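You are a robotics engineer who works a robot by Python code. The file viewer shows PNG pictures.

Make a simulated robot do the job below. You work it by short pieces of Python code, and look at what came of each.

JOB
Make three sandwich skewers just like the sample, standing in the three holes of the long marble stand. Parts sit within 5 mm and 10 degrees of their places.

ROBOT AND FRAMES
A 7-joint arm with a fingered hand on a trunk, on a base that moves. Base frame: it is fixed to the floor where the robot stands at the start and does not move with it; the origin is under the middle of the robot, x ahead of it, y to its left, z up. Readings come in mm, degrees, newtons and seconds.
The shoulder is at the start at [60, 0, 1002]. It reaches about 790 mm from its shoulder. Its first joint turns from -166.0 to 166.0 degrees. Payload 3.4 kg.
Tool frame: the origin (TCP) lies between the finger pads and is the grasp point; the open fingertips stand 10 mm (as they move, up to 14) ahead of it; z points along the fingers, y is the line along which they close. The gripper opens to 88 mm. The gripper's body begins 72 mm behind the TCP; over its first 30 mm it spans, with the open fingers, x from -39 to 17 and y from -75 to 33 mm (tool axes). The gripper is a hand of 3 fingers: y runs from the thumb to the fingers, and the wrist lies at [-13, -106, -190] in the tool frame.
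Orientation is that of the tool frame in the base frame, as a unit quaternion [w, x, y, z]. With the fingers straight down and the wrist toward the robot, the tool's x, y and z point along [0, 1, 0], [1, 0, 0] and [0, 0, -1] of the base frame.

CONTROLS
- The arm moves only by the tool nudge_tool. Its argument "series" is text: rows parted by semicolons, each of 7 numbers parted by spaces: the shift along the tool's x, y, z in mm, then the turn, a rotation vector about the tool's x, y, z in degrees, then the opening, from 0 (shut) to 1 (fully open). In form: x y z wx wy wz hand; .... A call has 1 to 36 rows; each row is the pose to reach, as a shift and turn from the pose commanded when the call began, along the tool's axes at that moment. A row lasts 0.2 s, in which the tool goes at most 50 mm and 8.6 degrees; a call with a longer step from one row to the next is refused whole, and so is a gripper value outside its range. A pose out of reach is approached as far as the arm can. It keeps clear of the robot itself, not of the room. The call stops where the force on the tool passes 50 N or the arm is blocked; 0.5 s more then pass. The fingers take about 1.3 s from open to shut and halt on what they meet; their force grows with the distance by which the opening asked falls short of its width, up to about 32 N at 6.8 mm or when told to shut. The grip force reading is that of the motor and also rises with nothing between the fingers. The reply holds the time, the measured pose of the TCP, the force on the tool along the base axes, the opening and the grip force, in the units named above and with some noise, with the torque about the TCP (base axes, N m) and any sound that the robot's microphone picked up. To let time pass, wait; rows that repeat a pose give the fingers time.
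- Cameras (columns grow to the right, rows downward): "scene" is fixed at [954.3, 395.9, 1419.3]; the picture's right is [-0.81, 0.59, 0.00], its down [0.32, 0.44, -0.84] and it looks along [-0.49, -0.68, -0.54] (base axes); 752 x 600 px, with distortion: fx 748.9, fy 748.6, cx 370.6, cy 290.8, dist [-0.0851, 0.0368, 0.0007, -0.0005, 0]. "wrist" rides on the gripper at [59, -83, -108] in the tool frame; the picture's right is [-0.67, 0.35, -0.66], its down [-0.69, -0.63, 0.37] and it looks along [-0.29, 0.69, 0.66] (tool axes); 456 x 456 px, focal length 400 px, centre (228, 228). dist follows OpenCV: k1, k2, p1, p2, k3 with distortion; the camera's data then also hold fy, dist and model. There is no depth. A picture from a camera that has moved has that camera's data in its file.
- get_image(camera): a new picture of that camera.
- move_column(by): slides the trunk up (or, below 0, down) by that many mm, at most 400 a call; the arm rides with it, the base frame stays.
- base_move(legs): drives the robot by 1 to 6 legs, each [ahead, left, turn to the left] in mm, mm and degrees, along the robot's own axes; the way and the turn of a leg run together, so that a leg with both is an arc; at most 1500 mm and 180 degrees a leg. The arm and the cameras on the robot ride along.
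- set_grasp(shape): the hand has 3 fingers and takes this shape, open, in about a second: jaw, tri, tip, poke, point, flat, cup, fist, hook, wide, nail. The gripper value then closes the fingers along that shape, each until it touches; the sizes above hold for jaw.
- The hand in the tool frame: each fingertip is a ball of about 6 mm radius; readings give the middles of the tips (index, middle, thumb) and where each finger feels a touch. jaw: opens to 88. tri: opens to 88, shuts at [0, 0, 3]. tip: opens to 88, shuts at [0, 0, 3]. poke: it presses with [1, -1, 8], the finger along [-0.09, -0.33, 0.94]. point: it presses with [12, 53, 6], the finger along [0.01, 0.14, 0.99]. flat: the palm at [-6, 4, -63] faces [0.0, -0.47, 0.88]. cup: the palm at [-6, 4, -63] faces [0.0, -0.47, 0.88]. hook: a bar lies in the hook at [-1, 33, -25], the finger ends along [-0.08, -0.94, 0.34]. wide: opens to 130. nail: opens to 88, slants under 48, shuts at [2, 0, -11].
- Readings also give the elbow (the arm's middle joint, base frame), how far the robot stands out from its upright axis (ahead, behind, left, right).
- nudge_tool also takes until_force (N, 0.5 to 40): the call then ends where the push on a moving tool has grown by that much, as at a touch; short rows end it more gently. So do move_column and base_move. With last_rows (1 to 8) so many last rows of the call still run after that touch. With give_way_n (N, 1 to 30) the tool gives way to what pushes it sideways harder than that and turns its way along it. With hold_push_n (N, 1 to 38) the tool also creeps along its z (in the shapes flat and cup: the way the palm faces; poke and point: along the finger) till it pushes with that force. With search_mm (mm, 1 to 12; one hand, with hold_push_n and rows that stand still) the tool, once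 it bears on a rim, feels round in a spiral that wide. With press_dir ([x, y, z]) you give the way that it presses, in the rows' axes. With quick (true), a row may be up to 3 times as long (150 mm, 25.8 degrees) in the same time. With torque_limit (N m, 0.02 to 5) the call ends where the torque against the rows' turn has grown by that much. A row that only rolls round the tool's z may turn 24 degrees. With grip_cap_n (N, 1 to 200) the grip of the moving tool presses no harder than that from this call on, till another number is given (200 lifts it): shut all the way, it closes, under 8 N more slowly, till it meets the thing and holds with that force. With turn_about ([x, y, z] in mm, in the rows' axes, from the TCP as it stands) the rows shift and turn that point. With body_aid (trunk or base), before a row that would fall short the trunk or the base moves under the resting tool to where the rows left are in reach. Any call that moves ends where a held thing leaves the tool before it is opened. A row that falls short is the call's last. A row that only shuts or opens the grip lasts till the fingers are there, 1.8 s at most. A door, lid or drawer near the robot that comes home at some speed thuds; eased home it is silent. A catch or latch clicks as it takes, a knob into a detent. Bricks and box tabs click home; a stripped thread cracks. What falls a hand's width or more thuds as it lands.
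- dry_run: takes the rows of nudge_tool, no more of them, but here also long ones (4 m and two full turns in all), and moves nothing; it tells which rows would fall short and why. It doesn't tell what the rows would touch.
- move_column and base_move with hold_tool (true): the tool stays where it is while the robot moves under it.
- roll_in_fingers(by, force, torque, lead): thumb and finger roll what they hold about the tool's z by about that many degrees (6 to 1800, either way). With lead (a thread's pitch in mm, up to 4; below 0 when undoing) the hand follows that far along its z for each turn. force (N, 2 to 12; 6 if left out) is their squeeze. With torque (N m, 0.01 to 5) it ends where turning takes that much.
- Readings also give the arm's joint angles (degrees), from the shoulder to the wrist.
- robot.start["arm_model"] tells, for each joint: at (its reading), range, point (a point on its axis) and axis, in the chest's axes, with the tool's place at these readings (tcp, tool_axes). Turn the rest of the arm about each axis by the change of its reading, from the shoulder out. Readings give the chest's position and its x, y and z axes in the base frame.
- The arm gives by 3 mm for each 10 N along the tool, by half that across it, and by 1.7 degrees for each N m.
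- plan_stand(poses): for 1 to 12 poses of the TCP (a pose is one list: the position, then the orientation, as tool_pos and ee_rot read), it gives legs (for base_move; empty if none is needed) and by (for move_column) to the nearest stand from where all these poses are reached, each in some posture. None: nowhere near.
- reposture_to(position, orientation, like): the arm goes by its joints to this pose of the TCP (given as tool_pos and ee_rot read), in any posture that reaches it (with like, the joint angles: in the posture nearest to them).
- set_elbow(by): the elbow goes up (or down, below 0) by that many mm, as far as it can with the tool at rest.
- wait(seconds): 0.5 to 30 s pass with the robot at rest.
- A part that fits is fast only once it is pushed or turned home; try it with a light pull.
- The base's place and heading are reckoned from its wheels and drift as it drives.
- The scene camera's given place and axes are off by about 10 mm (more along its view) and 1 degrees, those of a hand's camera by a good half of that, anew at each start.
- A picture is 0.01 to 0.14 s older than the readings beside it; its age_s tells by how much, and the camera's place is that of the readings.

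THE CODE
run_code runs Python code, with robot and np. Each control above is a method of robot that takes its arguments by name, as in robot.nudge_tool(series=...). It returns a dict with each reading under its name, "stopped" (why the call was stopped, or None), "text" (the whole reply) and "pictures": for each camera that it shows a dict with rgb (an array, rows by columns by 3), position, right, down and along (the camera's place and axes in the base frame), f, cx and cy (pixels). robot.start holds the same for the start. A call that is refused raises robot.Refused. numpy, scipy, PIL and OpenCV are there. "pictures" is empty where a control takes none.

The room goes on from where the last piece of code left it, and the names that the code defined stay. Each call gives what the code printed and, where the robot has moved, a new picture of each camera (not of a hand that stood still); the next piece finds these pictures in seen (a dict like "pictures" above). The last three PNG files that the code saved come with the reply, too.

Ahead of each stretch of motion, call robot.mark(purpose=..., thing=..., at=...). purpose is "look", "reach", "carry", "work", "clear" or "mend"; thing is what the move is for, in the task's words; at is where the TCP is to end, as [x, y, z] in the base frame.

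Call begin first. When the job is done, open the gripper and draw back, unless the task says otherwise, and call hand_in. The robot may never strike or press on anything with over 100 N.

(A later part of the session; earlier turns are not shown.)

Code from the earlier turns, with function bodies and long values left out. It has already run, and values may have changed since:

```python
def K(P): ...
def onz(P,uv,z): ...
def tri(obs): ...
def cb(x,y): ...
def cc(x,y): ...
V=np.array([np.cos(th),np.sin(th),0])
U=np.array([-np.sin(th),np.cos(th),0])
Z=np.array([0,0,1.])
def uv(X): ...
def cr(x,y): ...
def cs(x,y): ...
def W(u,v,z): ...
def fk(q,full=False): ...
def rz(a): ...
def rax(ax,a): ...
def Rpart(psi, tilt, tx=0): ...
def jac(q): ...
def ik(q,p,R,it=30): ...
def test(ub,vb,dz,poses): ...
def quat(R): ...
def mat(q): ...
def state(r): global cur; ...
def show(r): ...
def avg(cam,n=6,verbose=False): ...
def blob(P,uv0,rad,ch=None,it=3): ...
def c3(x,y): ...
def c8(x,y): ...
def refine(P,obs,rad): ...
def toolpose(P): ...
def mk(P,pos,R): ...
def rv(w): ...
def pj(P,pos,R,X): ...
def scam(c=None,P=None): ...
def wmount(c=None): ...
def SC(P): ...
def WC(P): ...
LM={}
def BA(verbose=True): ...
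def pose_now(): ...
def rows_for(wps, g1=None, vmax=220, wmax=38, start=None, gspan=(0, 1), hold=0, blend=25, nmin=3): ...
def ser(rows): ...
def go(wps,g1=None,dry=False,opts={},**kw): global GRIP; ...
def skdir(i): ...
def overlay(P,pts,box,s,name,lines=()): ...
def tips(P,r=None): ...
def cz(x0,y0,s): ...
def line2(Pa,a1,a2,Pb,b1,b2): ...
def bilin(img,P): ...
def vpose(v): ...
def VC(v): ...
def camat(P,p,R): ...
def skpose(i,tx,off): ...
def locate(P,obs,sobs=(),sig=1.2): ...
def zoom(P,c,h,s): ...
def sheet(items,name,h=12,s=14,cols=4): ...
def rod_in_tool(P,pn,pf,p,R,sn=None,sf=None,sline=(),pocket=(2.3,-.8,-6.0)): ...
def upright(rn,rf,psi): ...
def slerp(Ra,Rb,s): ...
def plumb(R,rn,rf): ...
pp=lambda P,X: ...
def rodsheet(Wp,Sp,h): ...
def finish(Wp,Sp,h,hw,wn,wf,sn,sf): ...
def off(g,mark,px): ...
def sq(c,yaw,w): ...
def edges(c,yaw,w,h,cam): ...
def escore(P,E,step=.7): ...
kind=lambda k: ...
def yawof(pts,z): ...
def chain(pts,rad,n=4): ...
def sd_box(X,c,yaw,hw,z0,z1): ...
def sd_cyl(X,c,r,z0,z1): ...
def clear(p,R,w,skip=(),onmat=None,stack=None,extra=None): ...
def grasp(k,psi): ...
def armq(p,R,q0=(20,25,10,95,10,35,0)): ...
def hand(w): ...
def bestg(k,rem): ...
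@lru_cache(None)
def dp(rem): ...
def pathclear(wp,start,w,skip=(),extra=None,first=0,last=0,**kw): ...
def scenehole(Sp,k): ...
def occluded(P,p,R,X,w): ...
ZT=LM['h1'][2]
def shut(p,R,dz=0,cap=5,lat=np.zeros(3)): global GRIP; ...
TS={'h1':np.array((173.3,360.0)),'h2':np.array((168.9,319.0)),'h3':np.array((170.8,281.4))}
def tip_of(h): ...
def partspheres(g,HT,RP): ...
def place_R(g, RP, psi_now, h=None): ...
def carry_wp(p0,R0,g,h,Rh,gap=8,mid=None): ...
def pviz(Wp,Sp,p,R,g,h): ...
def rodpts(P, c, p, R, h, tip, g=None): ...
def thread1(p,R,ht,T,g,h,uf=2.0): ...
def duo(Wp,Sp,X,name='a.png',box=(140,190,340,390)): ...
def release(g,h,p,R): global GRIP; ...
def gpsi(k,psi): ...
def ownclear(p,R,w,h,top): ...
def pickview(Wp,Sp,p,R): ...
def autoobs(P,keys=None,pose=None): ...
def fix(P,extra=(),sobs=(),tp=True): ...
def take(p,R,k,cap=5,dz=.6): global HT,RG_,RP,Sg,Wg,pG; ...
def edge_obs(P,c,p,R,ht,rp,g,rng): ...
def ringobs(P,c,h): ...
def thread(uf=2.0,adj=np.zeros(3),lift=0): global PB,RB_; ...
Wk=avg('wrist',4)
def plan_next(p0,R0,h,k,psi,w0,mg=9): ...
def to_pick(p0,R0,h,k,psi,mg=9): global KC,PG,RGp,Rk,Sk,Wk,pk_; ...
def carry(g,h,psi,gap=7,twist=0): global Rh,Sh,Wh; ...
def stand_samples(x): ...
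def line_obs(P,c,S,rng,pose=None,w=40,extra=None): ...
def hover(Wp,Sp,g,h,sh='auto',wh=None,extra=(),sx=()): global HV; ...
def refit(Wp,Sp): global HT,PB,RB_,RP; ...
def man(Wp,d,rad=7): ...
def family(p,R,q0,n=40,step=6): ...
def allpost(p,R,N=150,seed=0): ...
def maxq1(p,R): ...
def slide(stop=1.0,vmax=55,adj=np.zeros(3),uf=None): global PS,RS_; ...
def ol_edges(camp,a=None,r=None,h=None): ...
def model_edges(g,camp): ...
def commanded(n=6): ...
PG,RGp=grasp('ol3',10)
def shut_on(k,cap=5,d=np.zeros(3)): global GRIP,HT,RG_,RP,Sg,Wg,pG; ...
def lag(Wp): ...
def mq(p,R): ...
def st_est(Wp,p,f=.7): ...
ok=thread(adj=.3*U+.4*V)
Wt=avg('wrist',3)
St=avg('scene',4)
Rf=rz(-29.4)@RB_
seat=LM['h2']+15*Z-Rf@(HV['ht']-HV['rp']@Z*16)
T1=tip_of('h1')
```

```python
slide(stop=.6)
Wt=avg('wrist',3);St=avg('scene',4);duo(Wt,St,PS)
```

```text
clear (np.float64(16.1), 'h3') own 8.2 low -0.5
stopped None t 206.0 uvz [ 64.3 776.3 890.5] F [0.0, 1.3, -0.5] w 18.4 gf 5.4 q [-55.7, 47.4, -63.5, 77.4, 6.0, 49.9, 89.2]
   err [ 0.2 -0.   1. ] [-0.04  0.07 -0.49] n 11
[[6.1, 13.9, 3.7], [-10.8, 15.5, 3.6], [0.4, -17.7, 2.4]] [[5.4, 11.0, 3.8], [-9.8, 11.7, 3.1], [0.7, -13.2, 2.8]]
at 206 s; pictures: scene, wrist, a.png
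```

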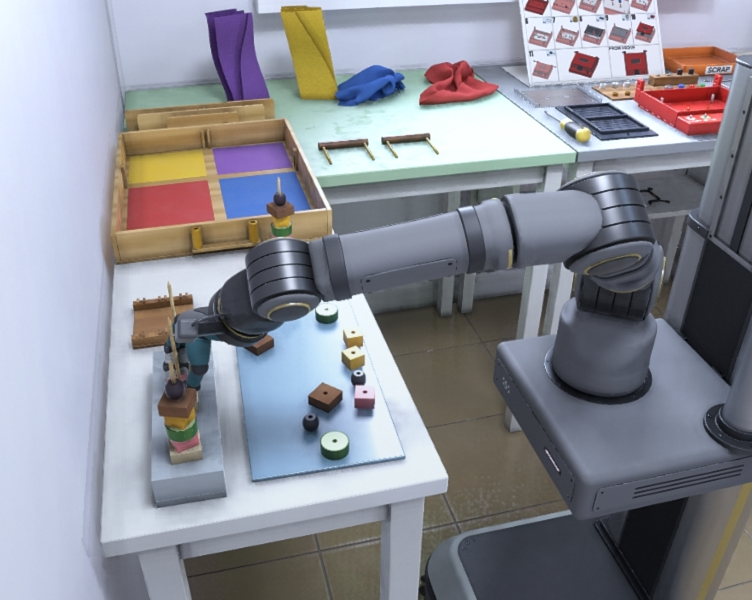

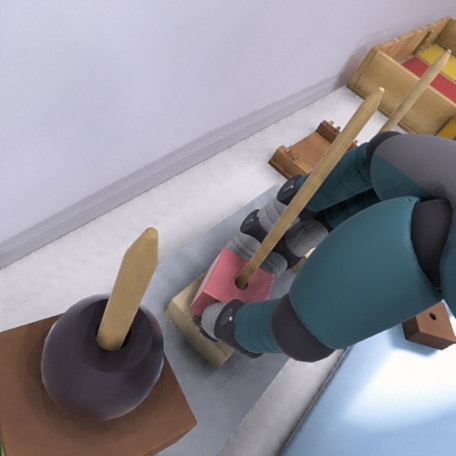

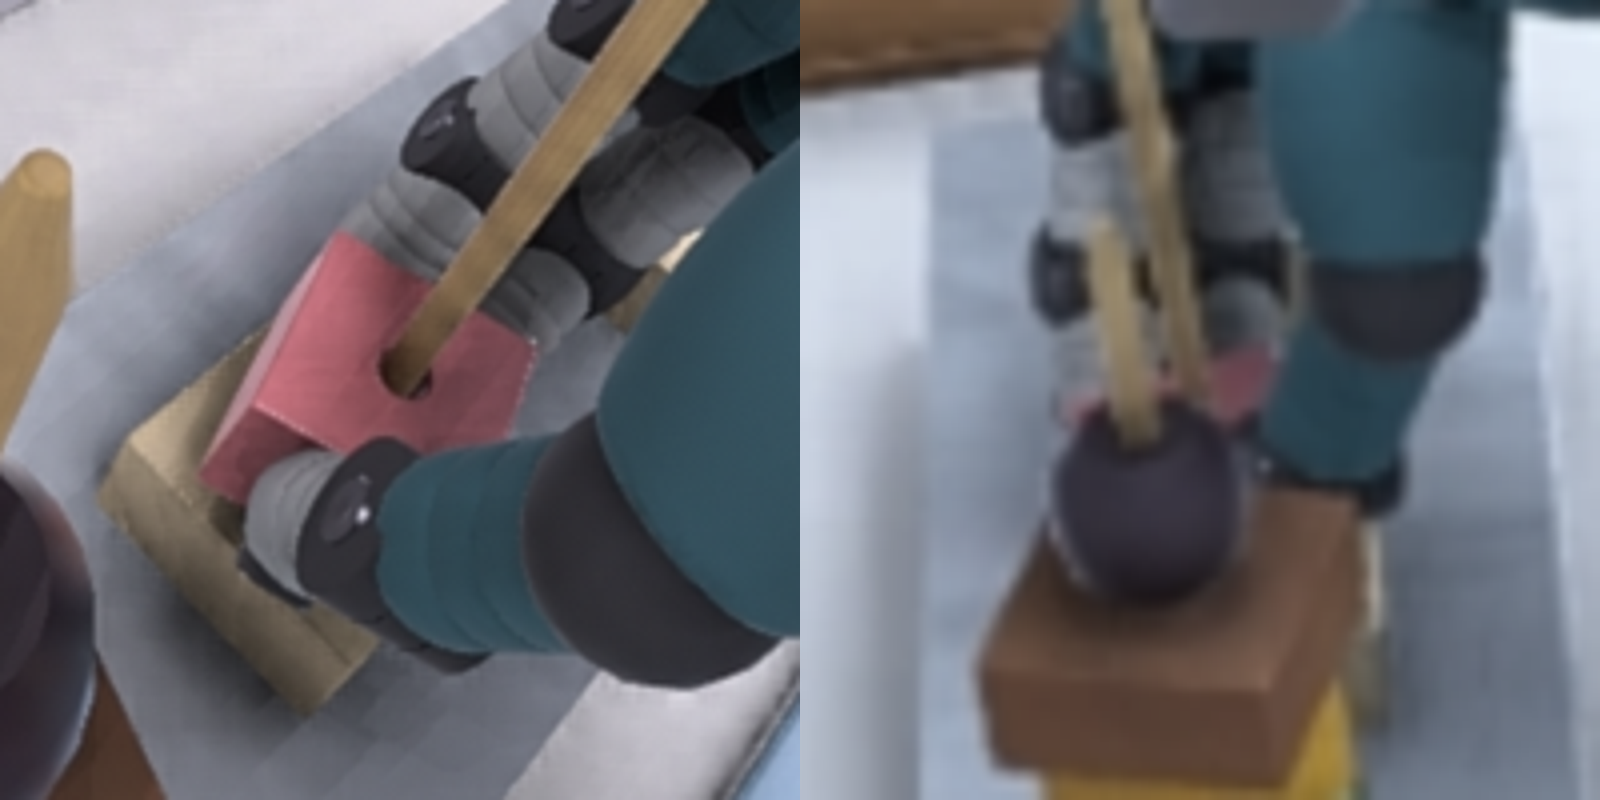

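```python
for k in('cu1','cu3'): print(k,[(psi,round(float(clear(*grasp(k,psi),39,skip=(k,))[0]),1)) for psi in range(-80,30,10)])
cs_={psi:min(9,clear(*grasp('cu1',psi),39,skip=('cu1',))[0])-abs(psi+35)*.02 for psi in range(-60,10,5)}; psi=max(cs_,key=cs_.get); print(psi)
release('ham','h2',PS,RS_)
to_pick(PS,RS_,'h2','cu1',psi)
```

```text
cu1 [(-80, -1.3), (-70, -2.5), (-60, -3.3), (-50, -7.5), (-40, -6.5), (-30, -3.2), (-20, 3.3), (-10, 10.2), (0, 17.0), (10, 23.3), (20, 28.0)]
cu3 [(-80, 18.6), (-70, 20.5), (-60, 23.4), (-50, 26.9), (-40, 31.0), (-30, 34.9), (-20, 38.9), (-10, 43.3), (0, 47.9), (10, 52.0), (20, 47.5)]
-10
stopped None t 207.2 uvz [ 64.2 776.3 890.6] F [0.5, 0.1, -0.7] w 31.0 gf 0.1 q [-55.7, 47.5, -63.5, 77.4, 5.9, 49.9, 89.2]
[[5.8, 21.8, 4.2], [-9.6, 22.9, 3.9], [0.7, -23.2, 2.7]] None
plan ((np.float64(3.198340427483462), 'h2'), (25, 6, 0, -35, 0.4), 11) grasp clearance 10.2
stopped None t 209.9 uvz [141.3 618.7 858.7] F [0.4, -0.1, -0.3] w 37.1 gf 0.1 q [-144.0, 3.5, -129.7, 127.7, 5.7, 13.2, 28.1]
   err [ 2.5 -0.7  1. ] [-0.06 -0.02 -0.42] n 12
elbow [  21.  233. 1183.] chest [143.2, -56.2, 922.6]
fix [] [0. 0. 0.] maxres 0.0
off [ 2.61 -0.53 18.61]
at 210 s; pictures: scene, wrist, a.png
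```

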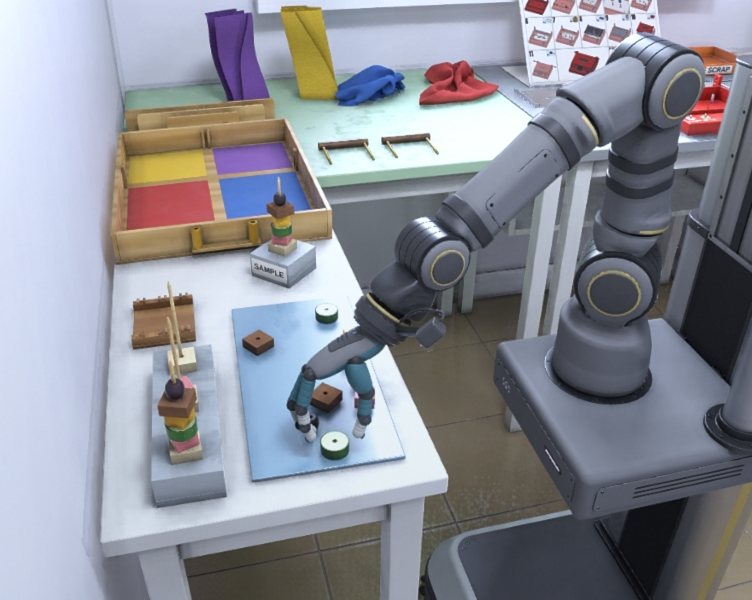

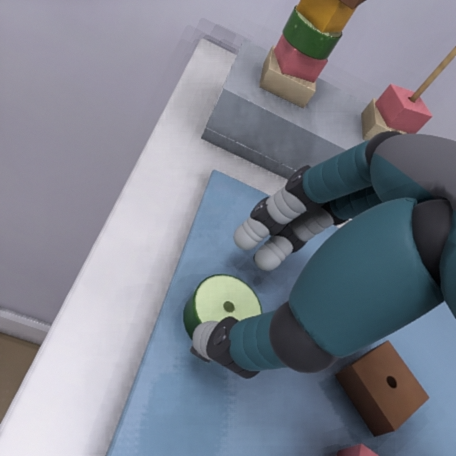

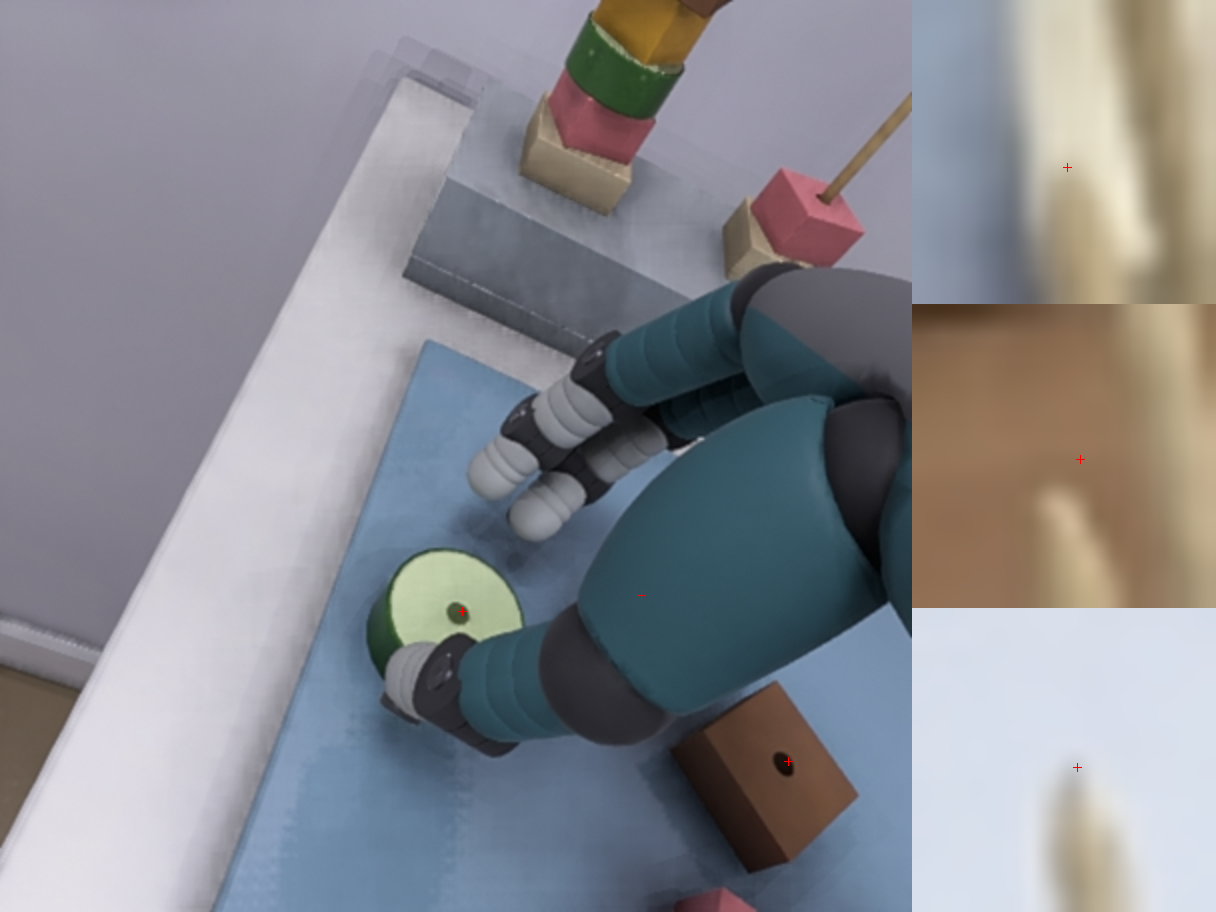

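```python
TS['h2']=np.array([167.05,316.7]); print(uv(tip_of('h2')-LM['h2']))
pk_,Rk=fix(Wk,extra=man(Wk,{'cu1':(458,613),'br2':(783,764)})); print(uv(pk_-PG))
take(st_est(Wk,pk_),Rk,'cu1',dz=1.0)
```

```text
[ -1.64   2.14 119.3 ]
cu1 [228.75 306.25] [228.51 306.5 ]
br2 [391.25 381.75] [391.25 381.67]
fix [] [-0.53  0.42  0.92] maxres 0.9
[ 2.07 -0.11 19.53]
lag [ 0.6  -0.37  0.07]
stopped None t 212.3 uvz [138.3 617.6 839.2] F [0.2, -0.8, 2.3] w 26.7 gf 4.9 q [-141.4, 0.0, -126.7, 129.4, -4.3, 9.2, 36.1]
[[4.9, 16.5, 3.4], [-9.4, 19.5, 2.8], [-0.5, -19.3, 1.5]] [[4.6, 14.4, 3.9], [-10.6, 15.9, 7.5], [0.5, -16.0, 3.6]]
fix [] [0.03 0.7  0.5 ] maxres 0.8
off [-0.18 -0.49 -0.14] part moved [ 0.12 -1.03  0.  ] HT [ 0.36 -0.58 -1.79]
at 212 s; pictures: scene, wrist, a.png
```

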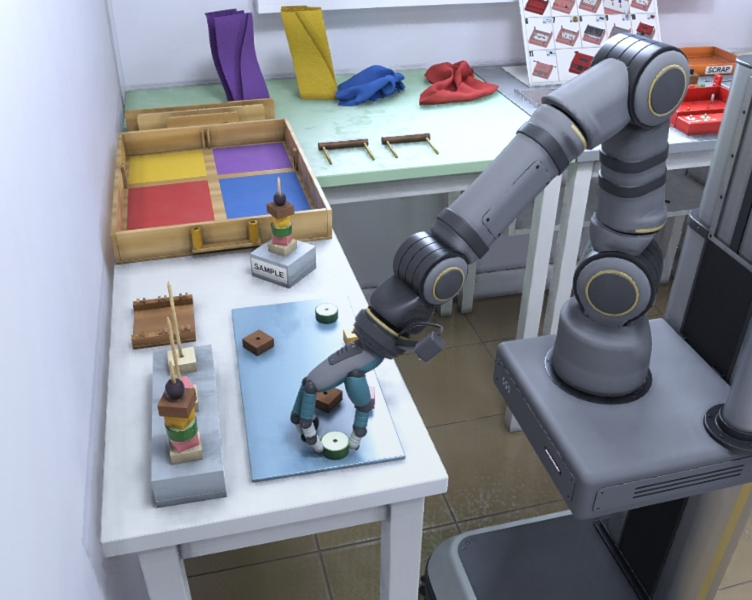

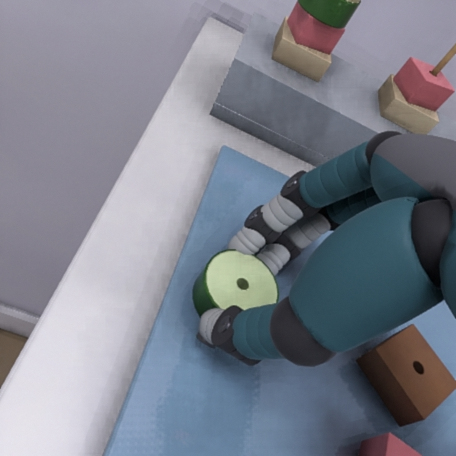

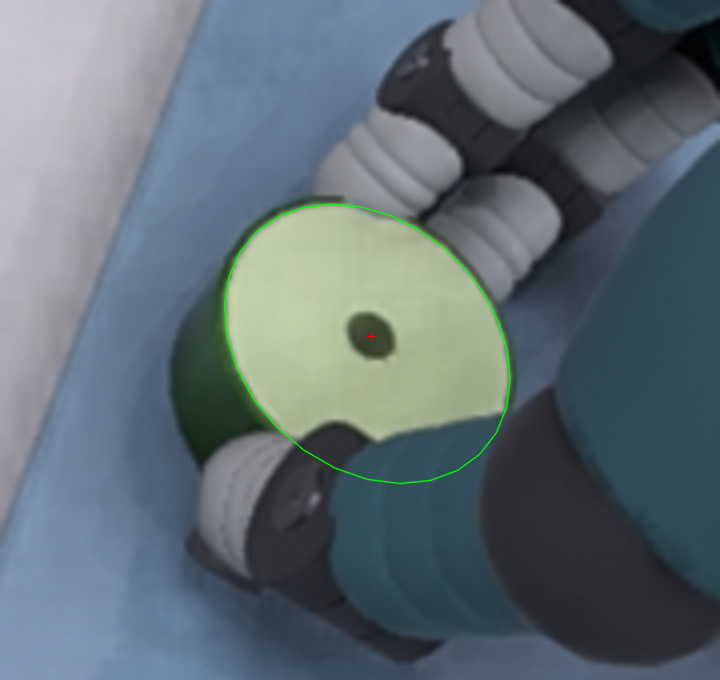

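```python
carry('cu','h2',-15); lag(Wh)
```

```text
[(10.0, 'ol1'), (17.9, 'ol1'), (39.6, 'ol1'), (62.1, 'h1'), (56.2, 'h1'), (47.3, 'h2'), (22.6, 'h2'), (12.0, 'h2'), (7.2, 'h2'), (6.3, 'h2')]
stopped None t 215.4 uvz [  63.5  779.4 1001.3] F [0.4, -0.1, -0.2] w 25.0 gf 3.4 q [-143.6, -32.9, -120.2, 69.1, -35.4, 51.8, 42.4]
   err [ 0.8 -0.3  2.5] [0.27 0.13 0.01] n 11
[[4.8, 17.8, 3.9], [-9.4, 19.5, 2.8], [-1.6, -19.8, 2.8]] [[4.5, 12.2, 2.8], [-6.3, 13.9, 3.4], [-0.6, -16.7, 2.4]] chest [143.4, -56.6, 922.8]
rods {'h1': (1, False), 'h2': (5, False), 'h3': (4, False)} lm 0 stand 5 edges 20 25 scene hole True n>2sig 1 dpose [-0.92  0.43  0.02] dHT [ 0.02 -0.    0.82] dR [-0.61  0.95  0.85]
bottom hole - tip [-0.34  0.32  8.37] sd [0.44 0.35 0.41] lean [-1.6   2.14] dtip [0.04 0.   0.01] tilt [-1.   -0.23] yaw 83.9
readings - cmd [ 0.8  -0.57  3.27] [-0.55 -0.47  2.52] vision - cmd [-0.79 -0.09  2.91]
at 215 s; pictures: scene, wrist, a.png
```

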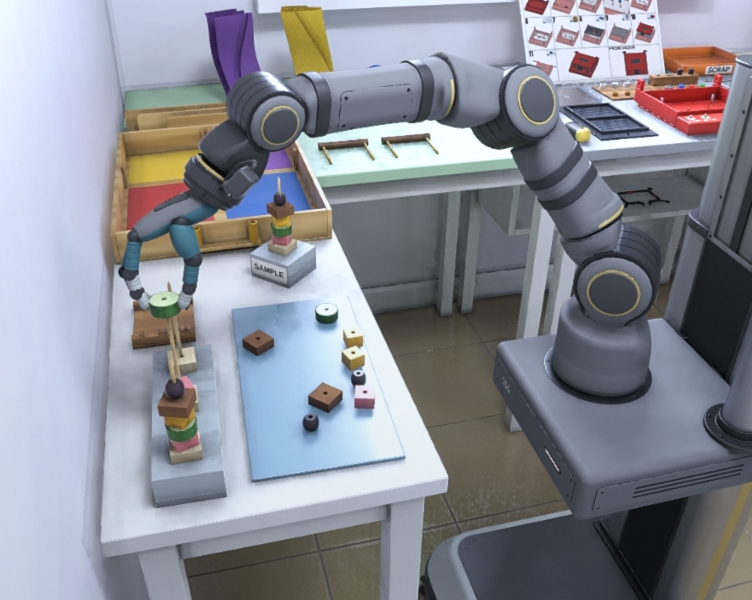

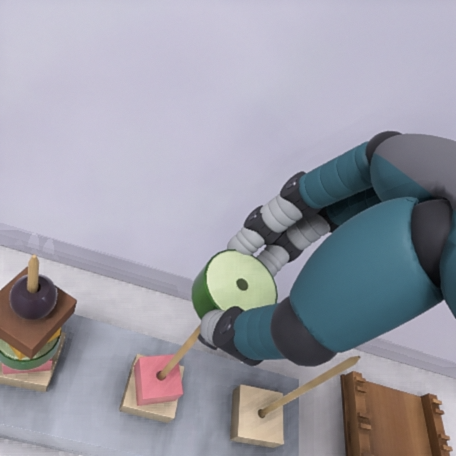

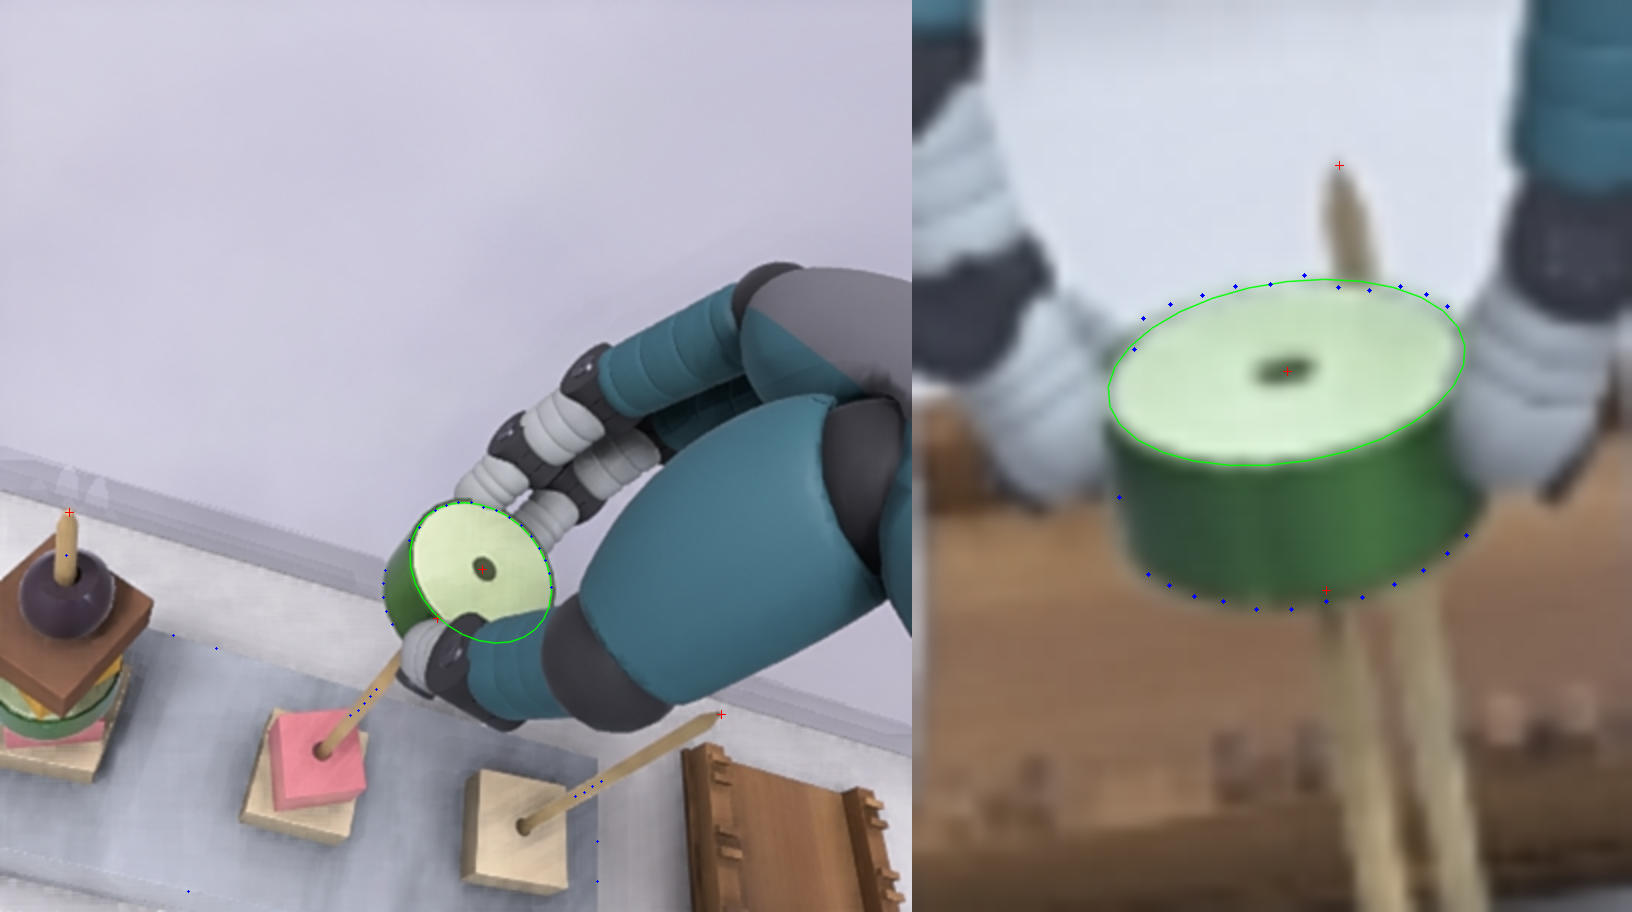

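```python
ok=thread(adj=1.5*Z); print(ok)
Wt=avg('wrist',3);St=avg('scene',4);duo(Wt,St,PB)
```

```text
stopped None t 217.5 uvz [ 64.6 779.4 972. ] F [0.7, -0.6, -0.2] w 25.4 gf 3.4 q [-142.0, -33.1, -120.8, 74.8, -36.5, 46.5, 44.2]
   err [-0.2 -0.3 -1.8] [-0.03 -0.02  0.12] n 9
[[4.8, 17.8, 3.9], [-9.4, 19.5, 2.8], [-0.6, -21.0, 1.9]] [[4.4, 13.3, 3.3], [-6.4, 13.9, 4.5], [0.7, -16.7, 2.9]]
True
at 218 s; pictures: scene, wrist, a.png
```

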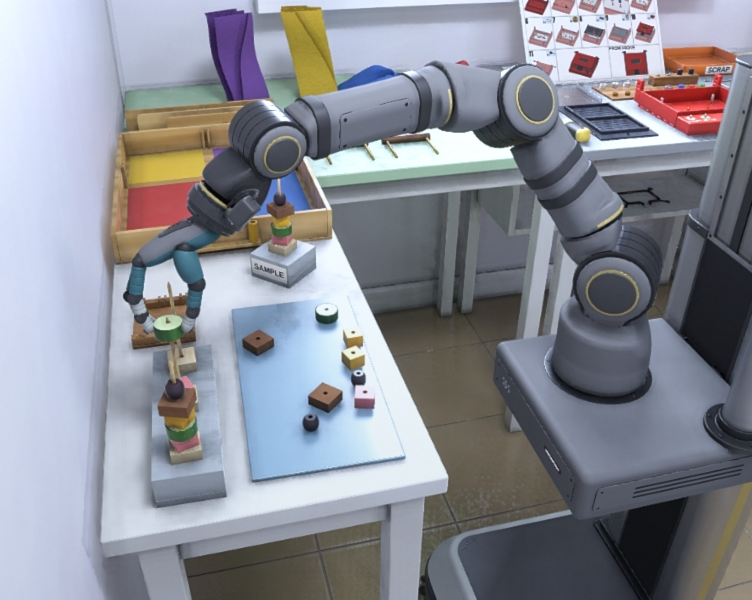

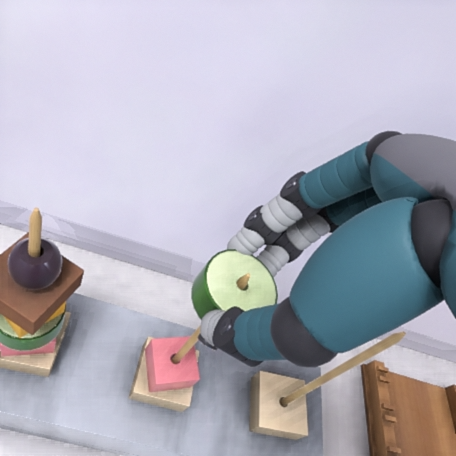

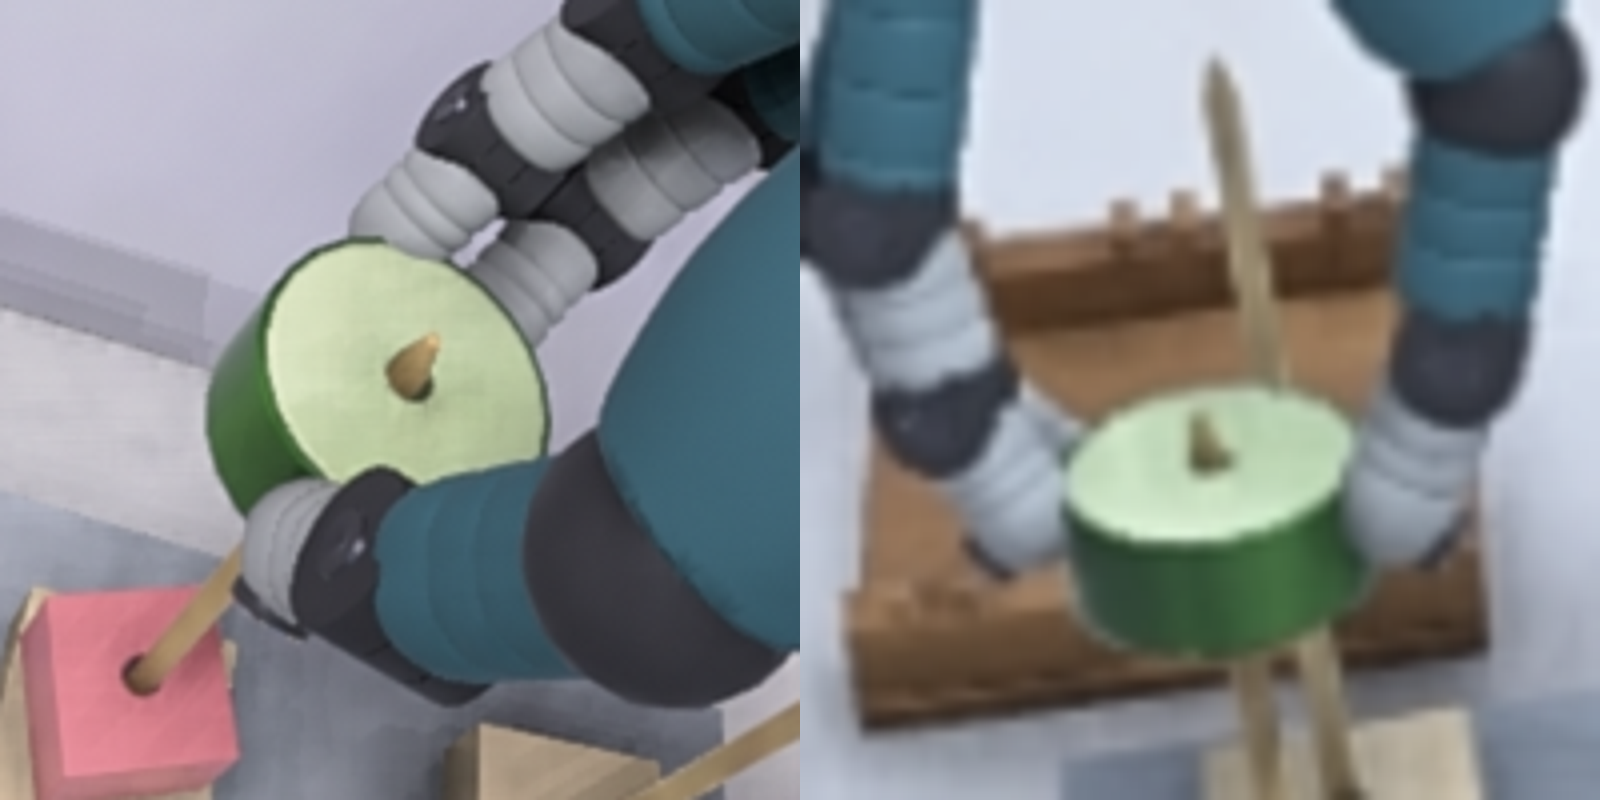

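```python
PB=PB-1.8*Z
slide(stop=.6)
Wt=avg('wrist',3);St=avg('scene',4);duo(Wt,St,PS)
for k,ps in [('ch3',(1,-89)),('ch2',(18,-72))]:
    for psi in ps: print(k,psi,clear(*grasp(k,gpsi(k,psi)),31,skip=(k,)))
```

```text
clear (np.float64(18.7), 'h3') own 11.0 low -0.2
stopped None t 219.7 uvz [ 66.8 777.  904.3] F [-0.8, -0.2, -0.9] w 25.9 gf 3.4 q [-140.6, -35.5, -122.2, 85.2, -43.9, 36.2, 51.4]
   err [ 1.  -0.1 -0.8] [-0.03 -0.03  0.14] n 9
[[4.8, 17.8, 3.9], [-9.4, 19.5, 2.8], [-0.6, -21.0, 2.2]] [[5.4, 13.2, 3.1], [-6.1, 14.0, 5.0], [-0.5, -16.3, 2.9]]
ch3 1 (np.float64(21.7), 'ch2')
ch3 -89 (np.float64(-2.4), 'ch2')
ch2 18 (np.float64(15.6), 'ch3')
ch2 -72 (np.float64(-7.9), 'ch3')
at 220 s; pictures: scene, wrist, a.png
```

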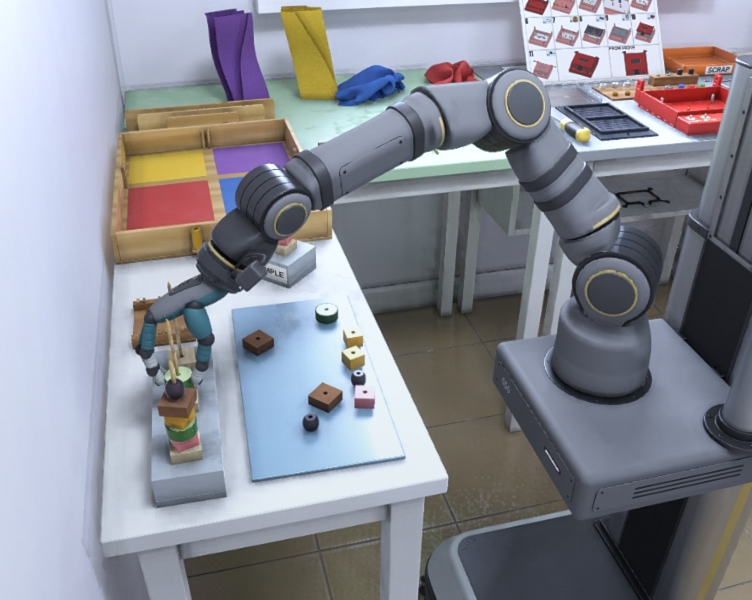

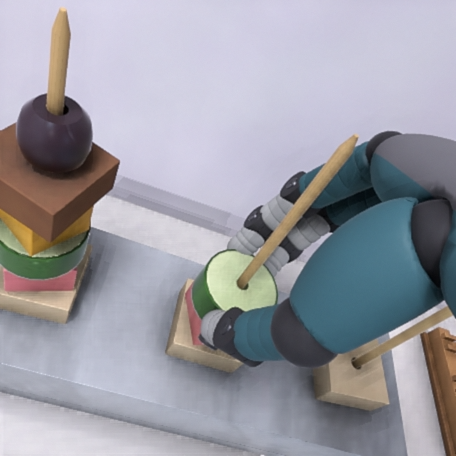

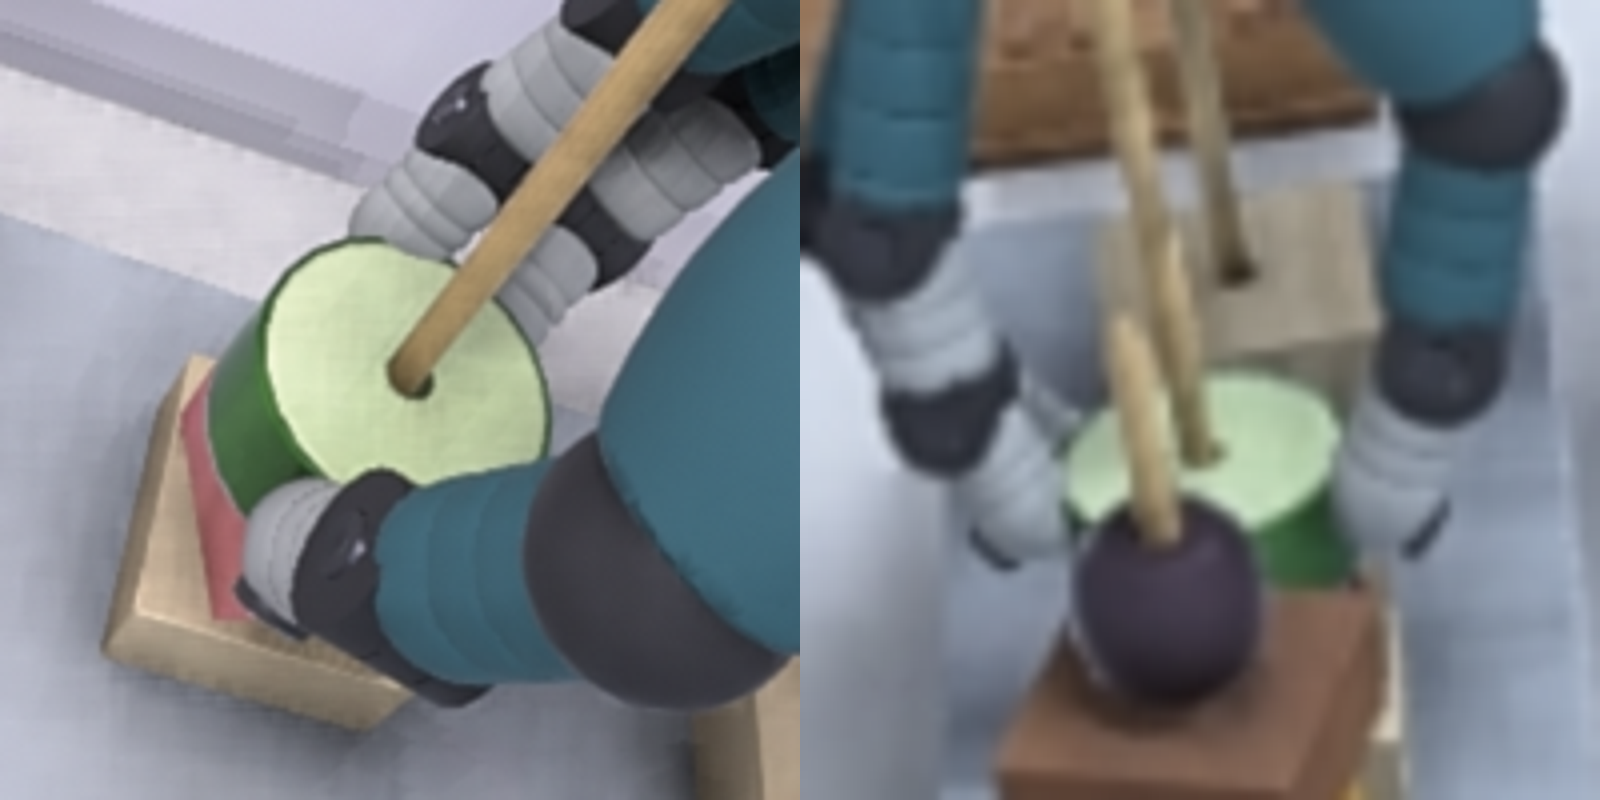

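```python
release('cu','h2',PS,RS_)
to_pick(PS,RS_,'h2','ch3',1)
```

```text
stopped None t 220.9 uvz [ 66.7 777.  904.4] F [1.2, 0.0, 0.4] w 36.5 gf 0.1 q [-140.6, -35.4, -122.2, 85.2, -43.9, 36.3, 51.4]
[[5.1, 25.7, 4.1], [-8.9, 25.2, 3.1], [0.0, -25.8, 1.6]] None
plan ((np.float64(0.1824396681256797), 'h3'), (70, 14, 35, 0, 0.4), 13) grasp clearance 21.7
stopped None t 224.7 uvz [-50.  559.  858.6] F [-0.1, -0.4, 0.0] w 31.1 gf 0.0 q [-57.7, -42.1, -69.5, 134.1, -34.0, 30.4, 11.9]
   err [ 1.6  0.1 -2.2] [-0.07 -0.19 -0.38] n 14
elbow [-154.  158. 1120.] chest [143.0, -55.5, 920.6]
fix ['ch2', 'br2'] [-0.65  1.43  1.44] maxres 1.4
off [ 0.85  2.35 19.8 ]
at 225 s; pictures: scene, wrist, a.png
```

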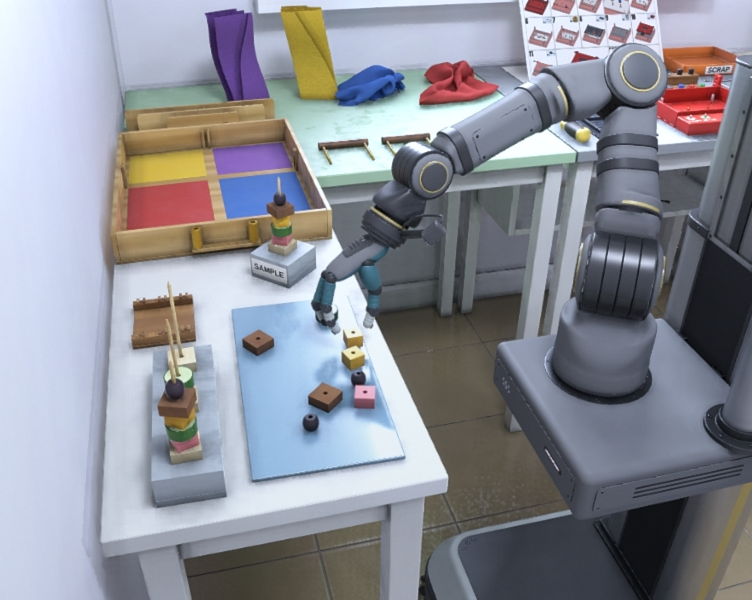

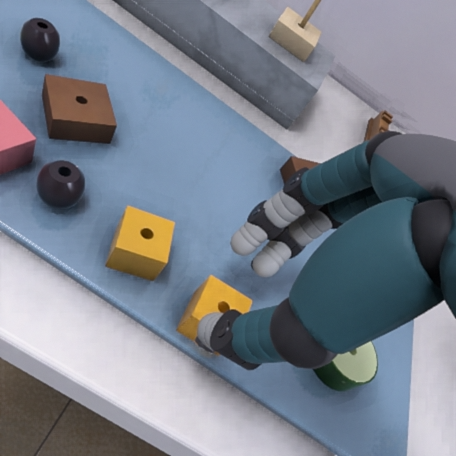

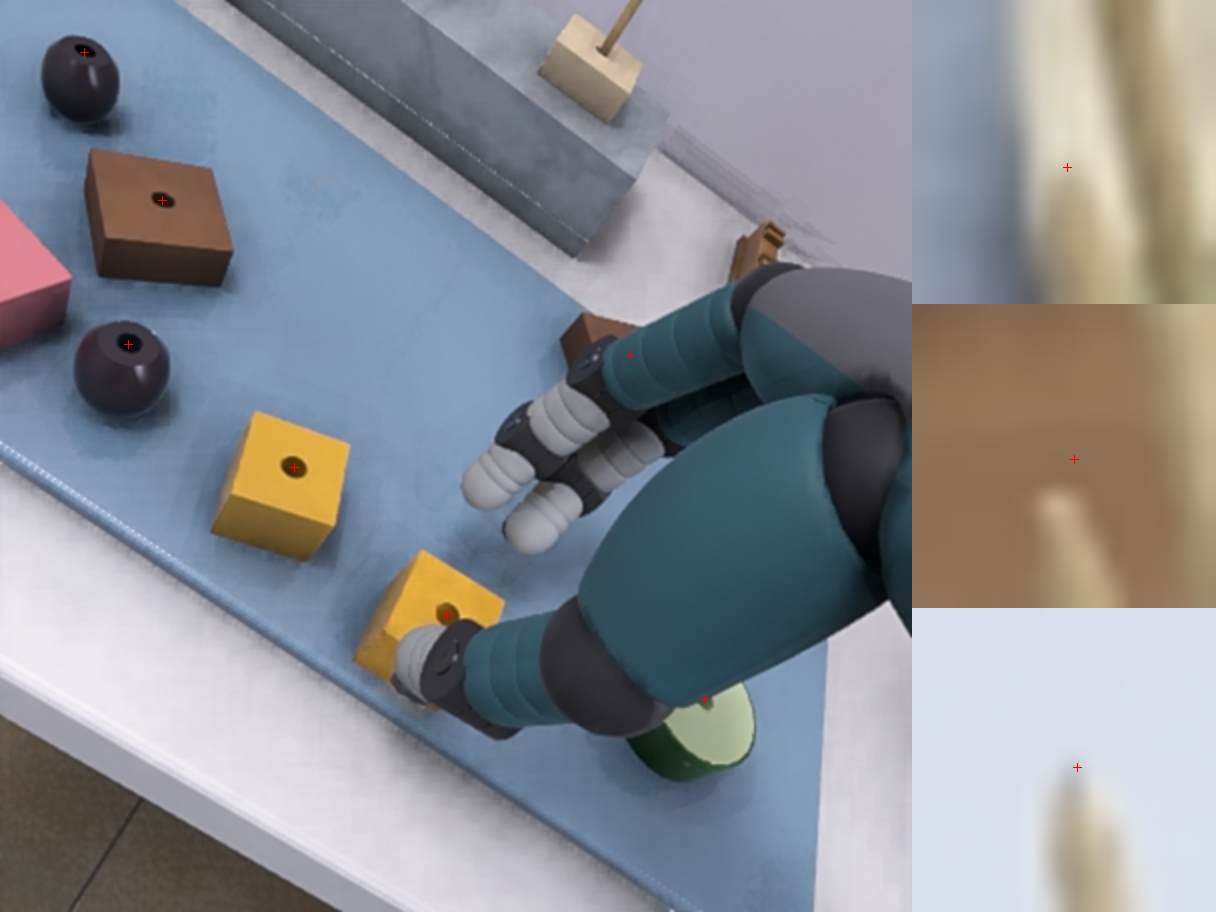

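```python
TS['h2']=np.array([166.1,318.85]); print(uv(tip_of('h2')-LM['h2']))
take(st_est(Wk,pk_),Rk,'ch3',dz=1.0)
```

```text
[  2.17   3.13 119.3 ]
lag [ 0.78  1.23 -0.51]
stopped None t 227.4 uvz [-50.8 555.5 840.4] F [0.0, 0.4, 0.1] w 18.1 gf 4.3 q [-59.3, -41.7, -73.4, 135.7, -34.8, 27.5, 10.6]
[[4.5, 13.4, 3.2], [-9.8, 15.1, 3.3], [0.1, -15.0, 1.6]] [[5.0, 9.6, 3.1], [-9.6, 10.0, 3.0], [0.2, -12.5, 2.2]]
fix ['ch2', 'br2'] [0.04 1.2  0.83] maxres 1.1
off [ 0.88 -0.67  1.19] part moved [-0.1  -0.68  0.  ] HT [-0.85 -0.05 -3.39]
at 227 s; pictures: scene, wrist, a.png
```

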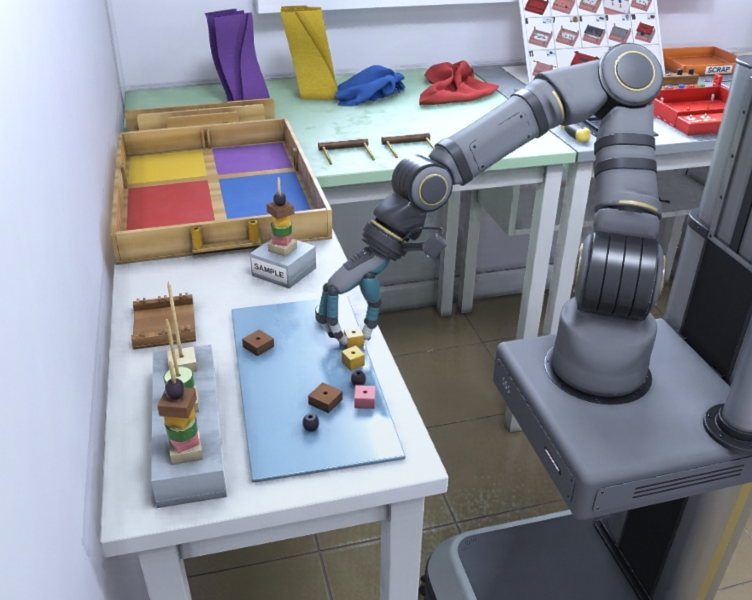

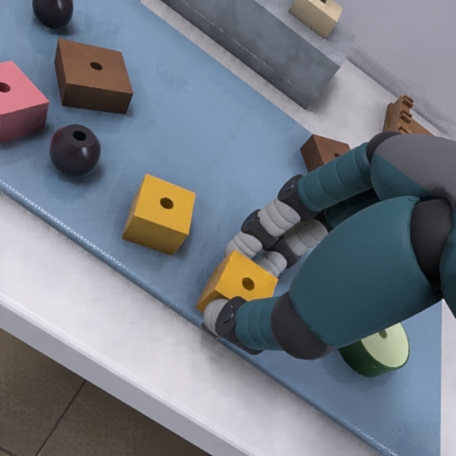

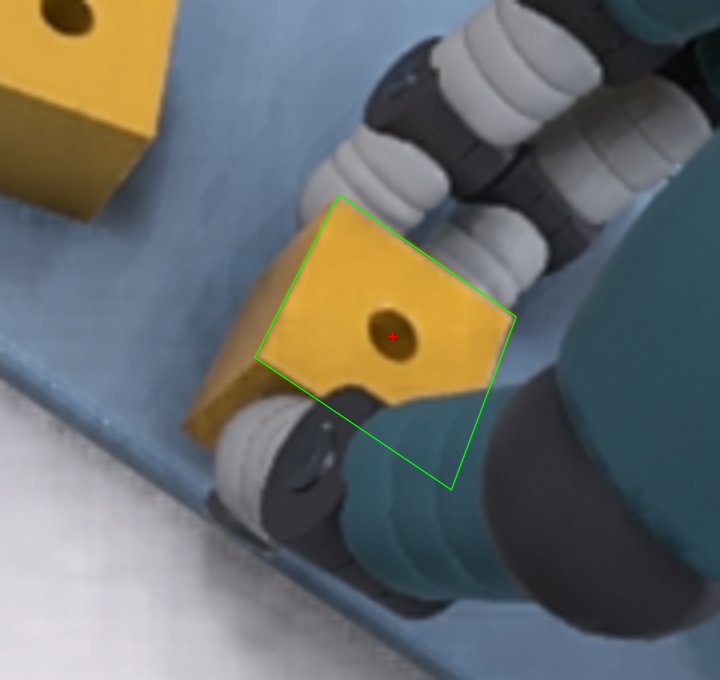

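```python
carry('ch','h2',-39,twist=15,gap=8); lag(Wh)
```

```text
[(16.4, 'ch2'), (19.4, 'ch2'), (36.9, 'ch2'), (61.8, 'ch2'), (91.7, 'ch2'), (91.8, 'h3'), (75.2, 'h3'), (52.3, 'h3'), (31.2, 'h2'), (13.6, 'h2'), (7.7, 'h2'), (6.3, 'h2')]
stopped None t 231.3 uvz [  67.2  779.9 1002.8] F [-0.4, 0.6, -0.2] w 16.4 gf 4.5 q [-148.7, -34.8, -118.4, 66.2, -50.2, 60.0, 56.6]
   err [-2.1  0.3 -0. ] [-0.04 -0.41 -0.09] n 13
[[5.2, 13.8, 4.1], [-9.8, 15.1, 3.3], [-0.4, -16.1, 2.7]] [[4.7, 10.3, 4.2], [-9.3, 10.0, 2.3], [0.0, -11.6, 2.8]] chest [143.3, -55.5, 923.5]
rods {'h1': (1, False), 'h2': (5, False), 'h3': (2, False)} lm 0 stand 5 edges 29 36 scene hole True n>2sig 0 dpose [-0.42  0.23  0.83] dHT [-0.6  -0.13  0.42] dR [ 0.5  -0.42  0.02]
bottom hole - tip [-2.77 -0.41  8.  ] sd [0.42 0.32 0.42] lean [2.   3.13] dtip [-0.17 -0.01 -0.03] tilt [0.05 0.26] yaw 66.3
readings - cmd [-1.89  1.29  0.16] [-1.95  0.27 -0.31] vision - cmd [-2.34  1.01  0.76]
at 231 s; pictures: scene, wrist, a.png
```

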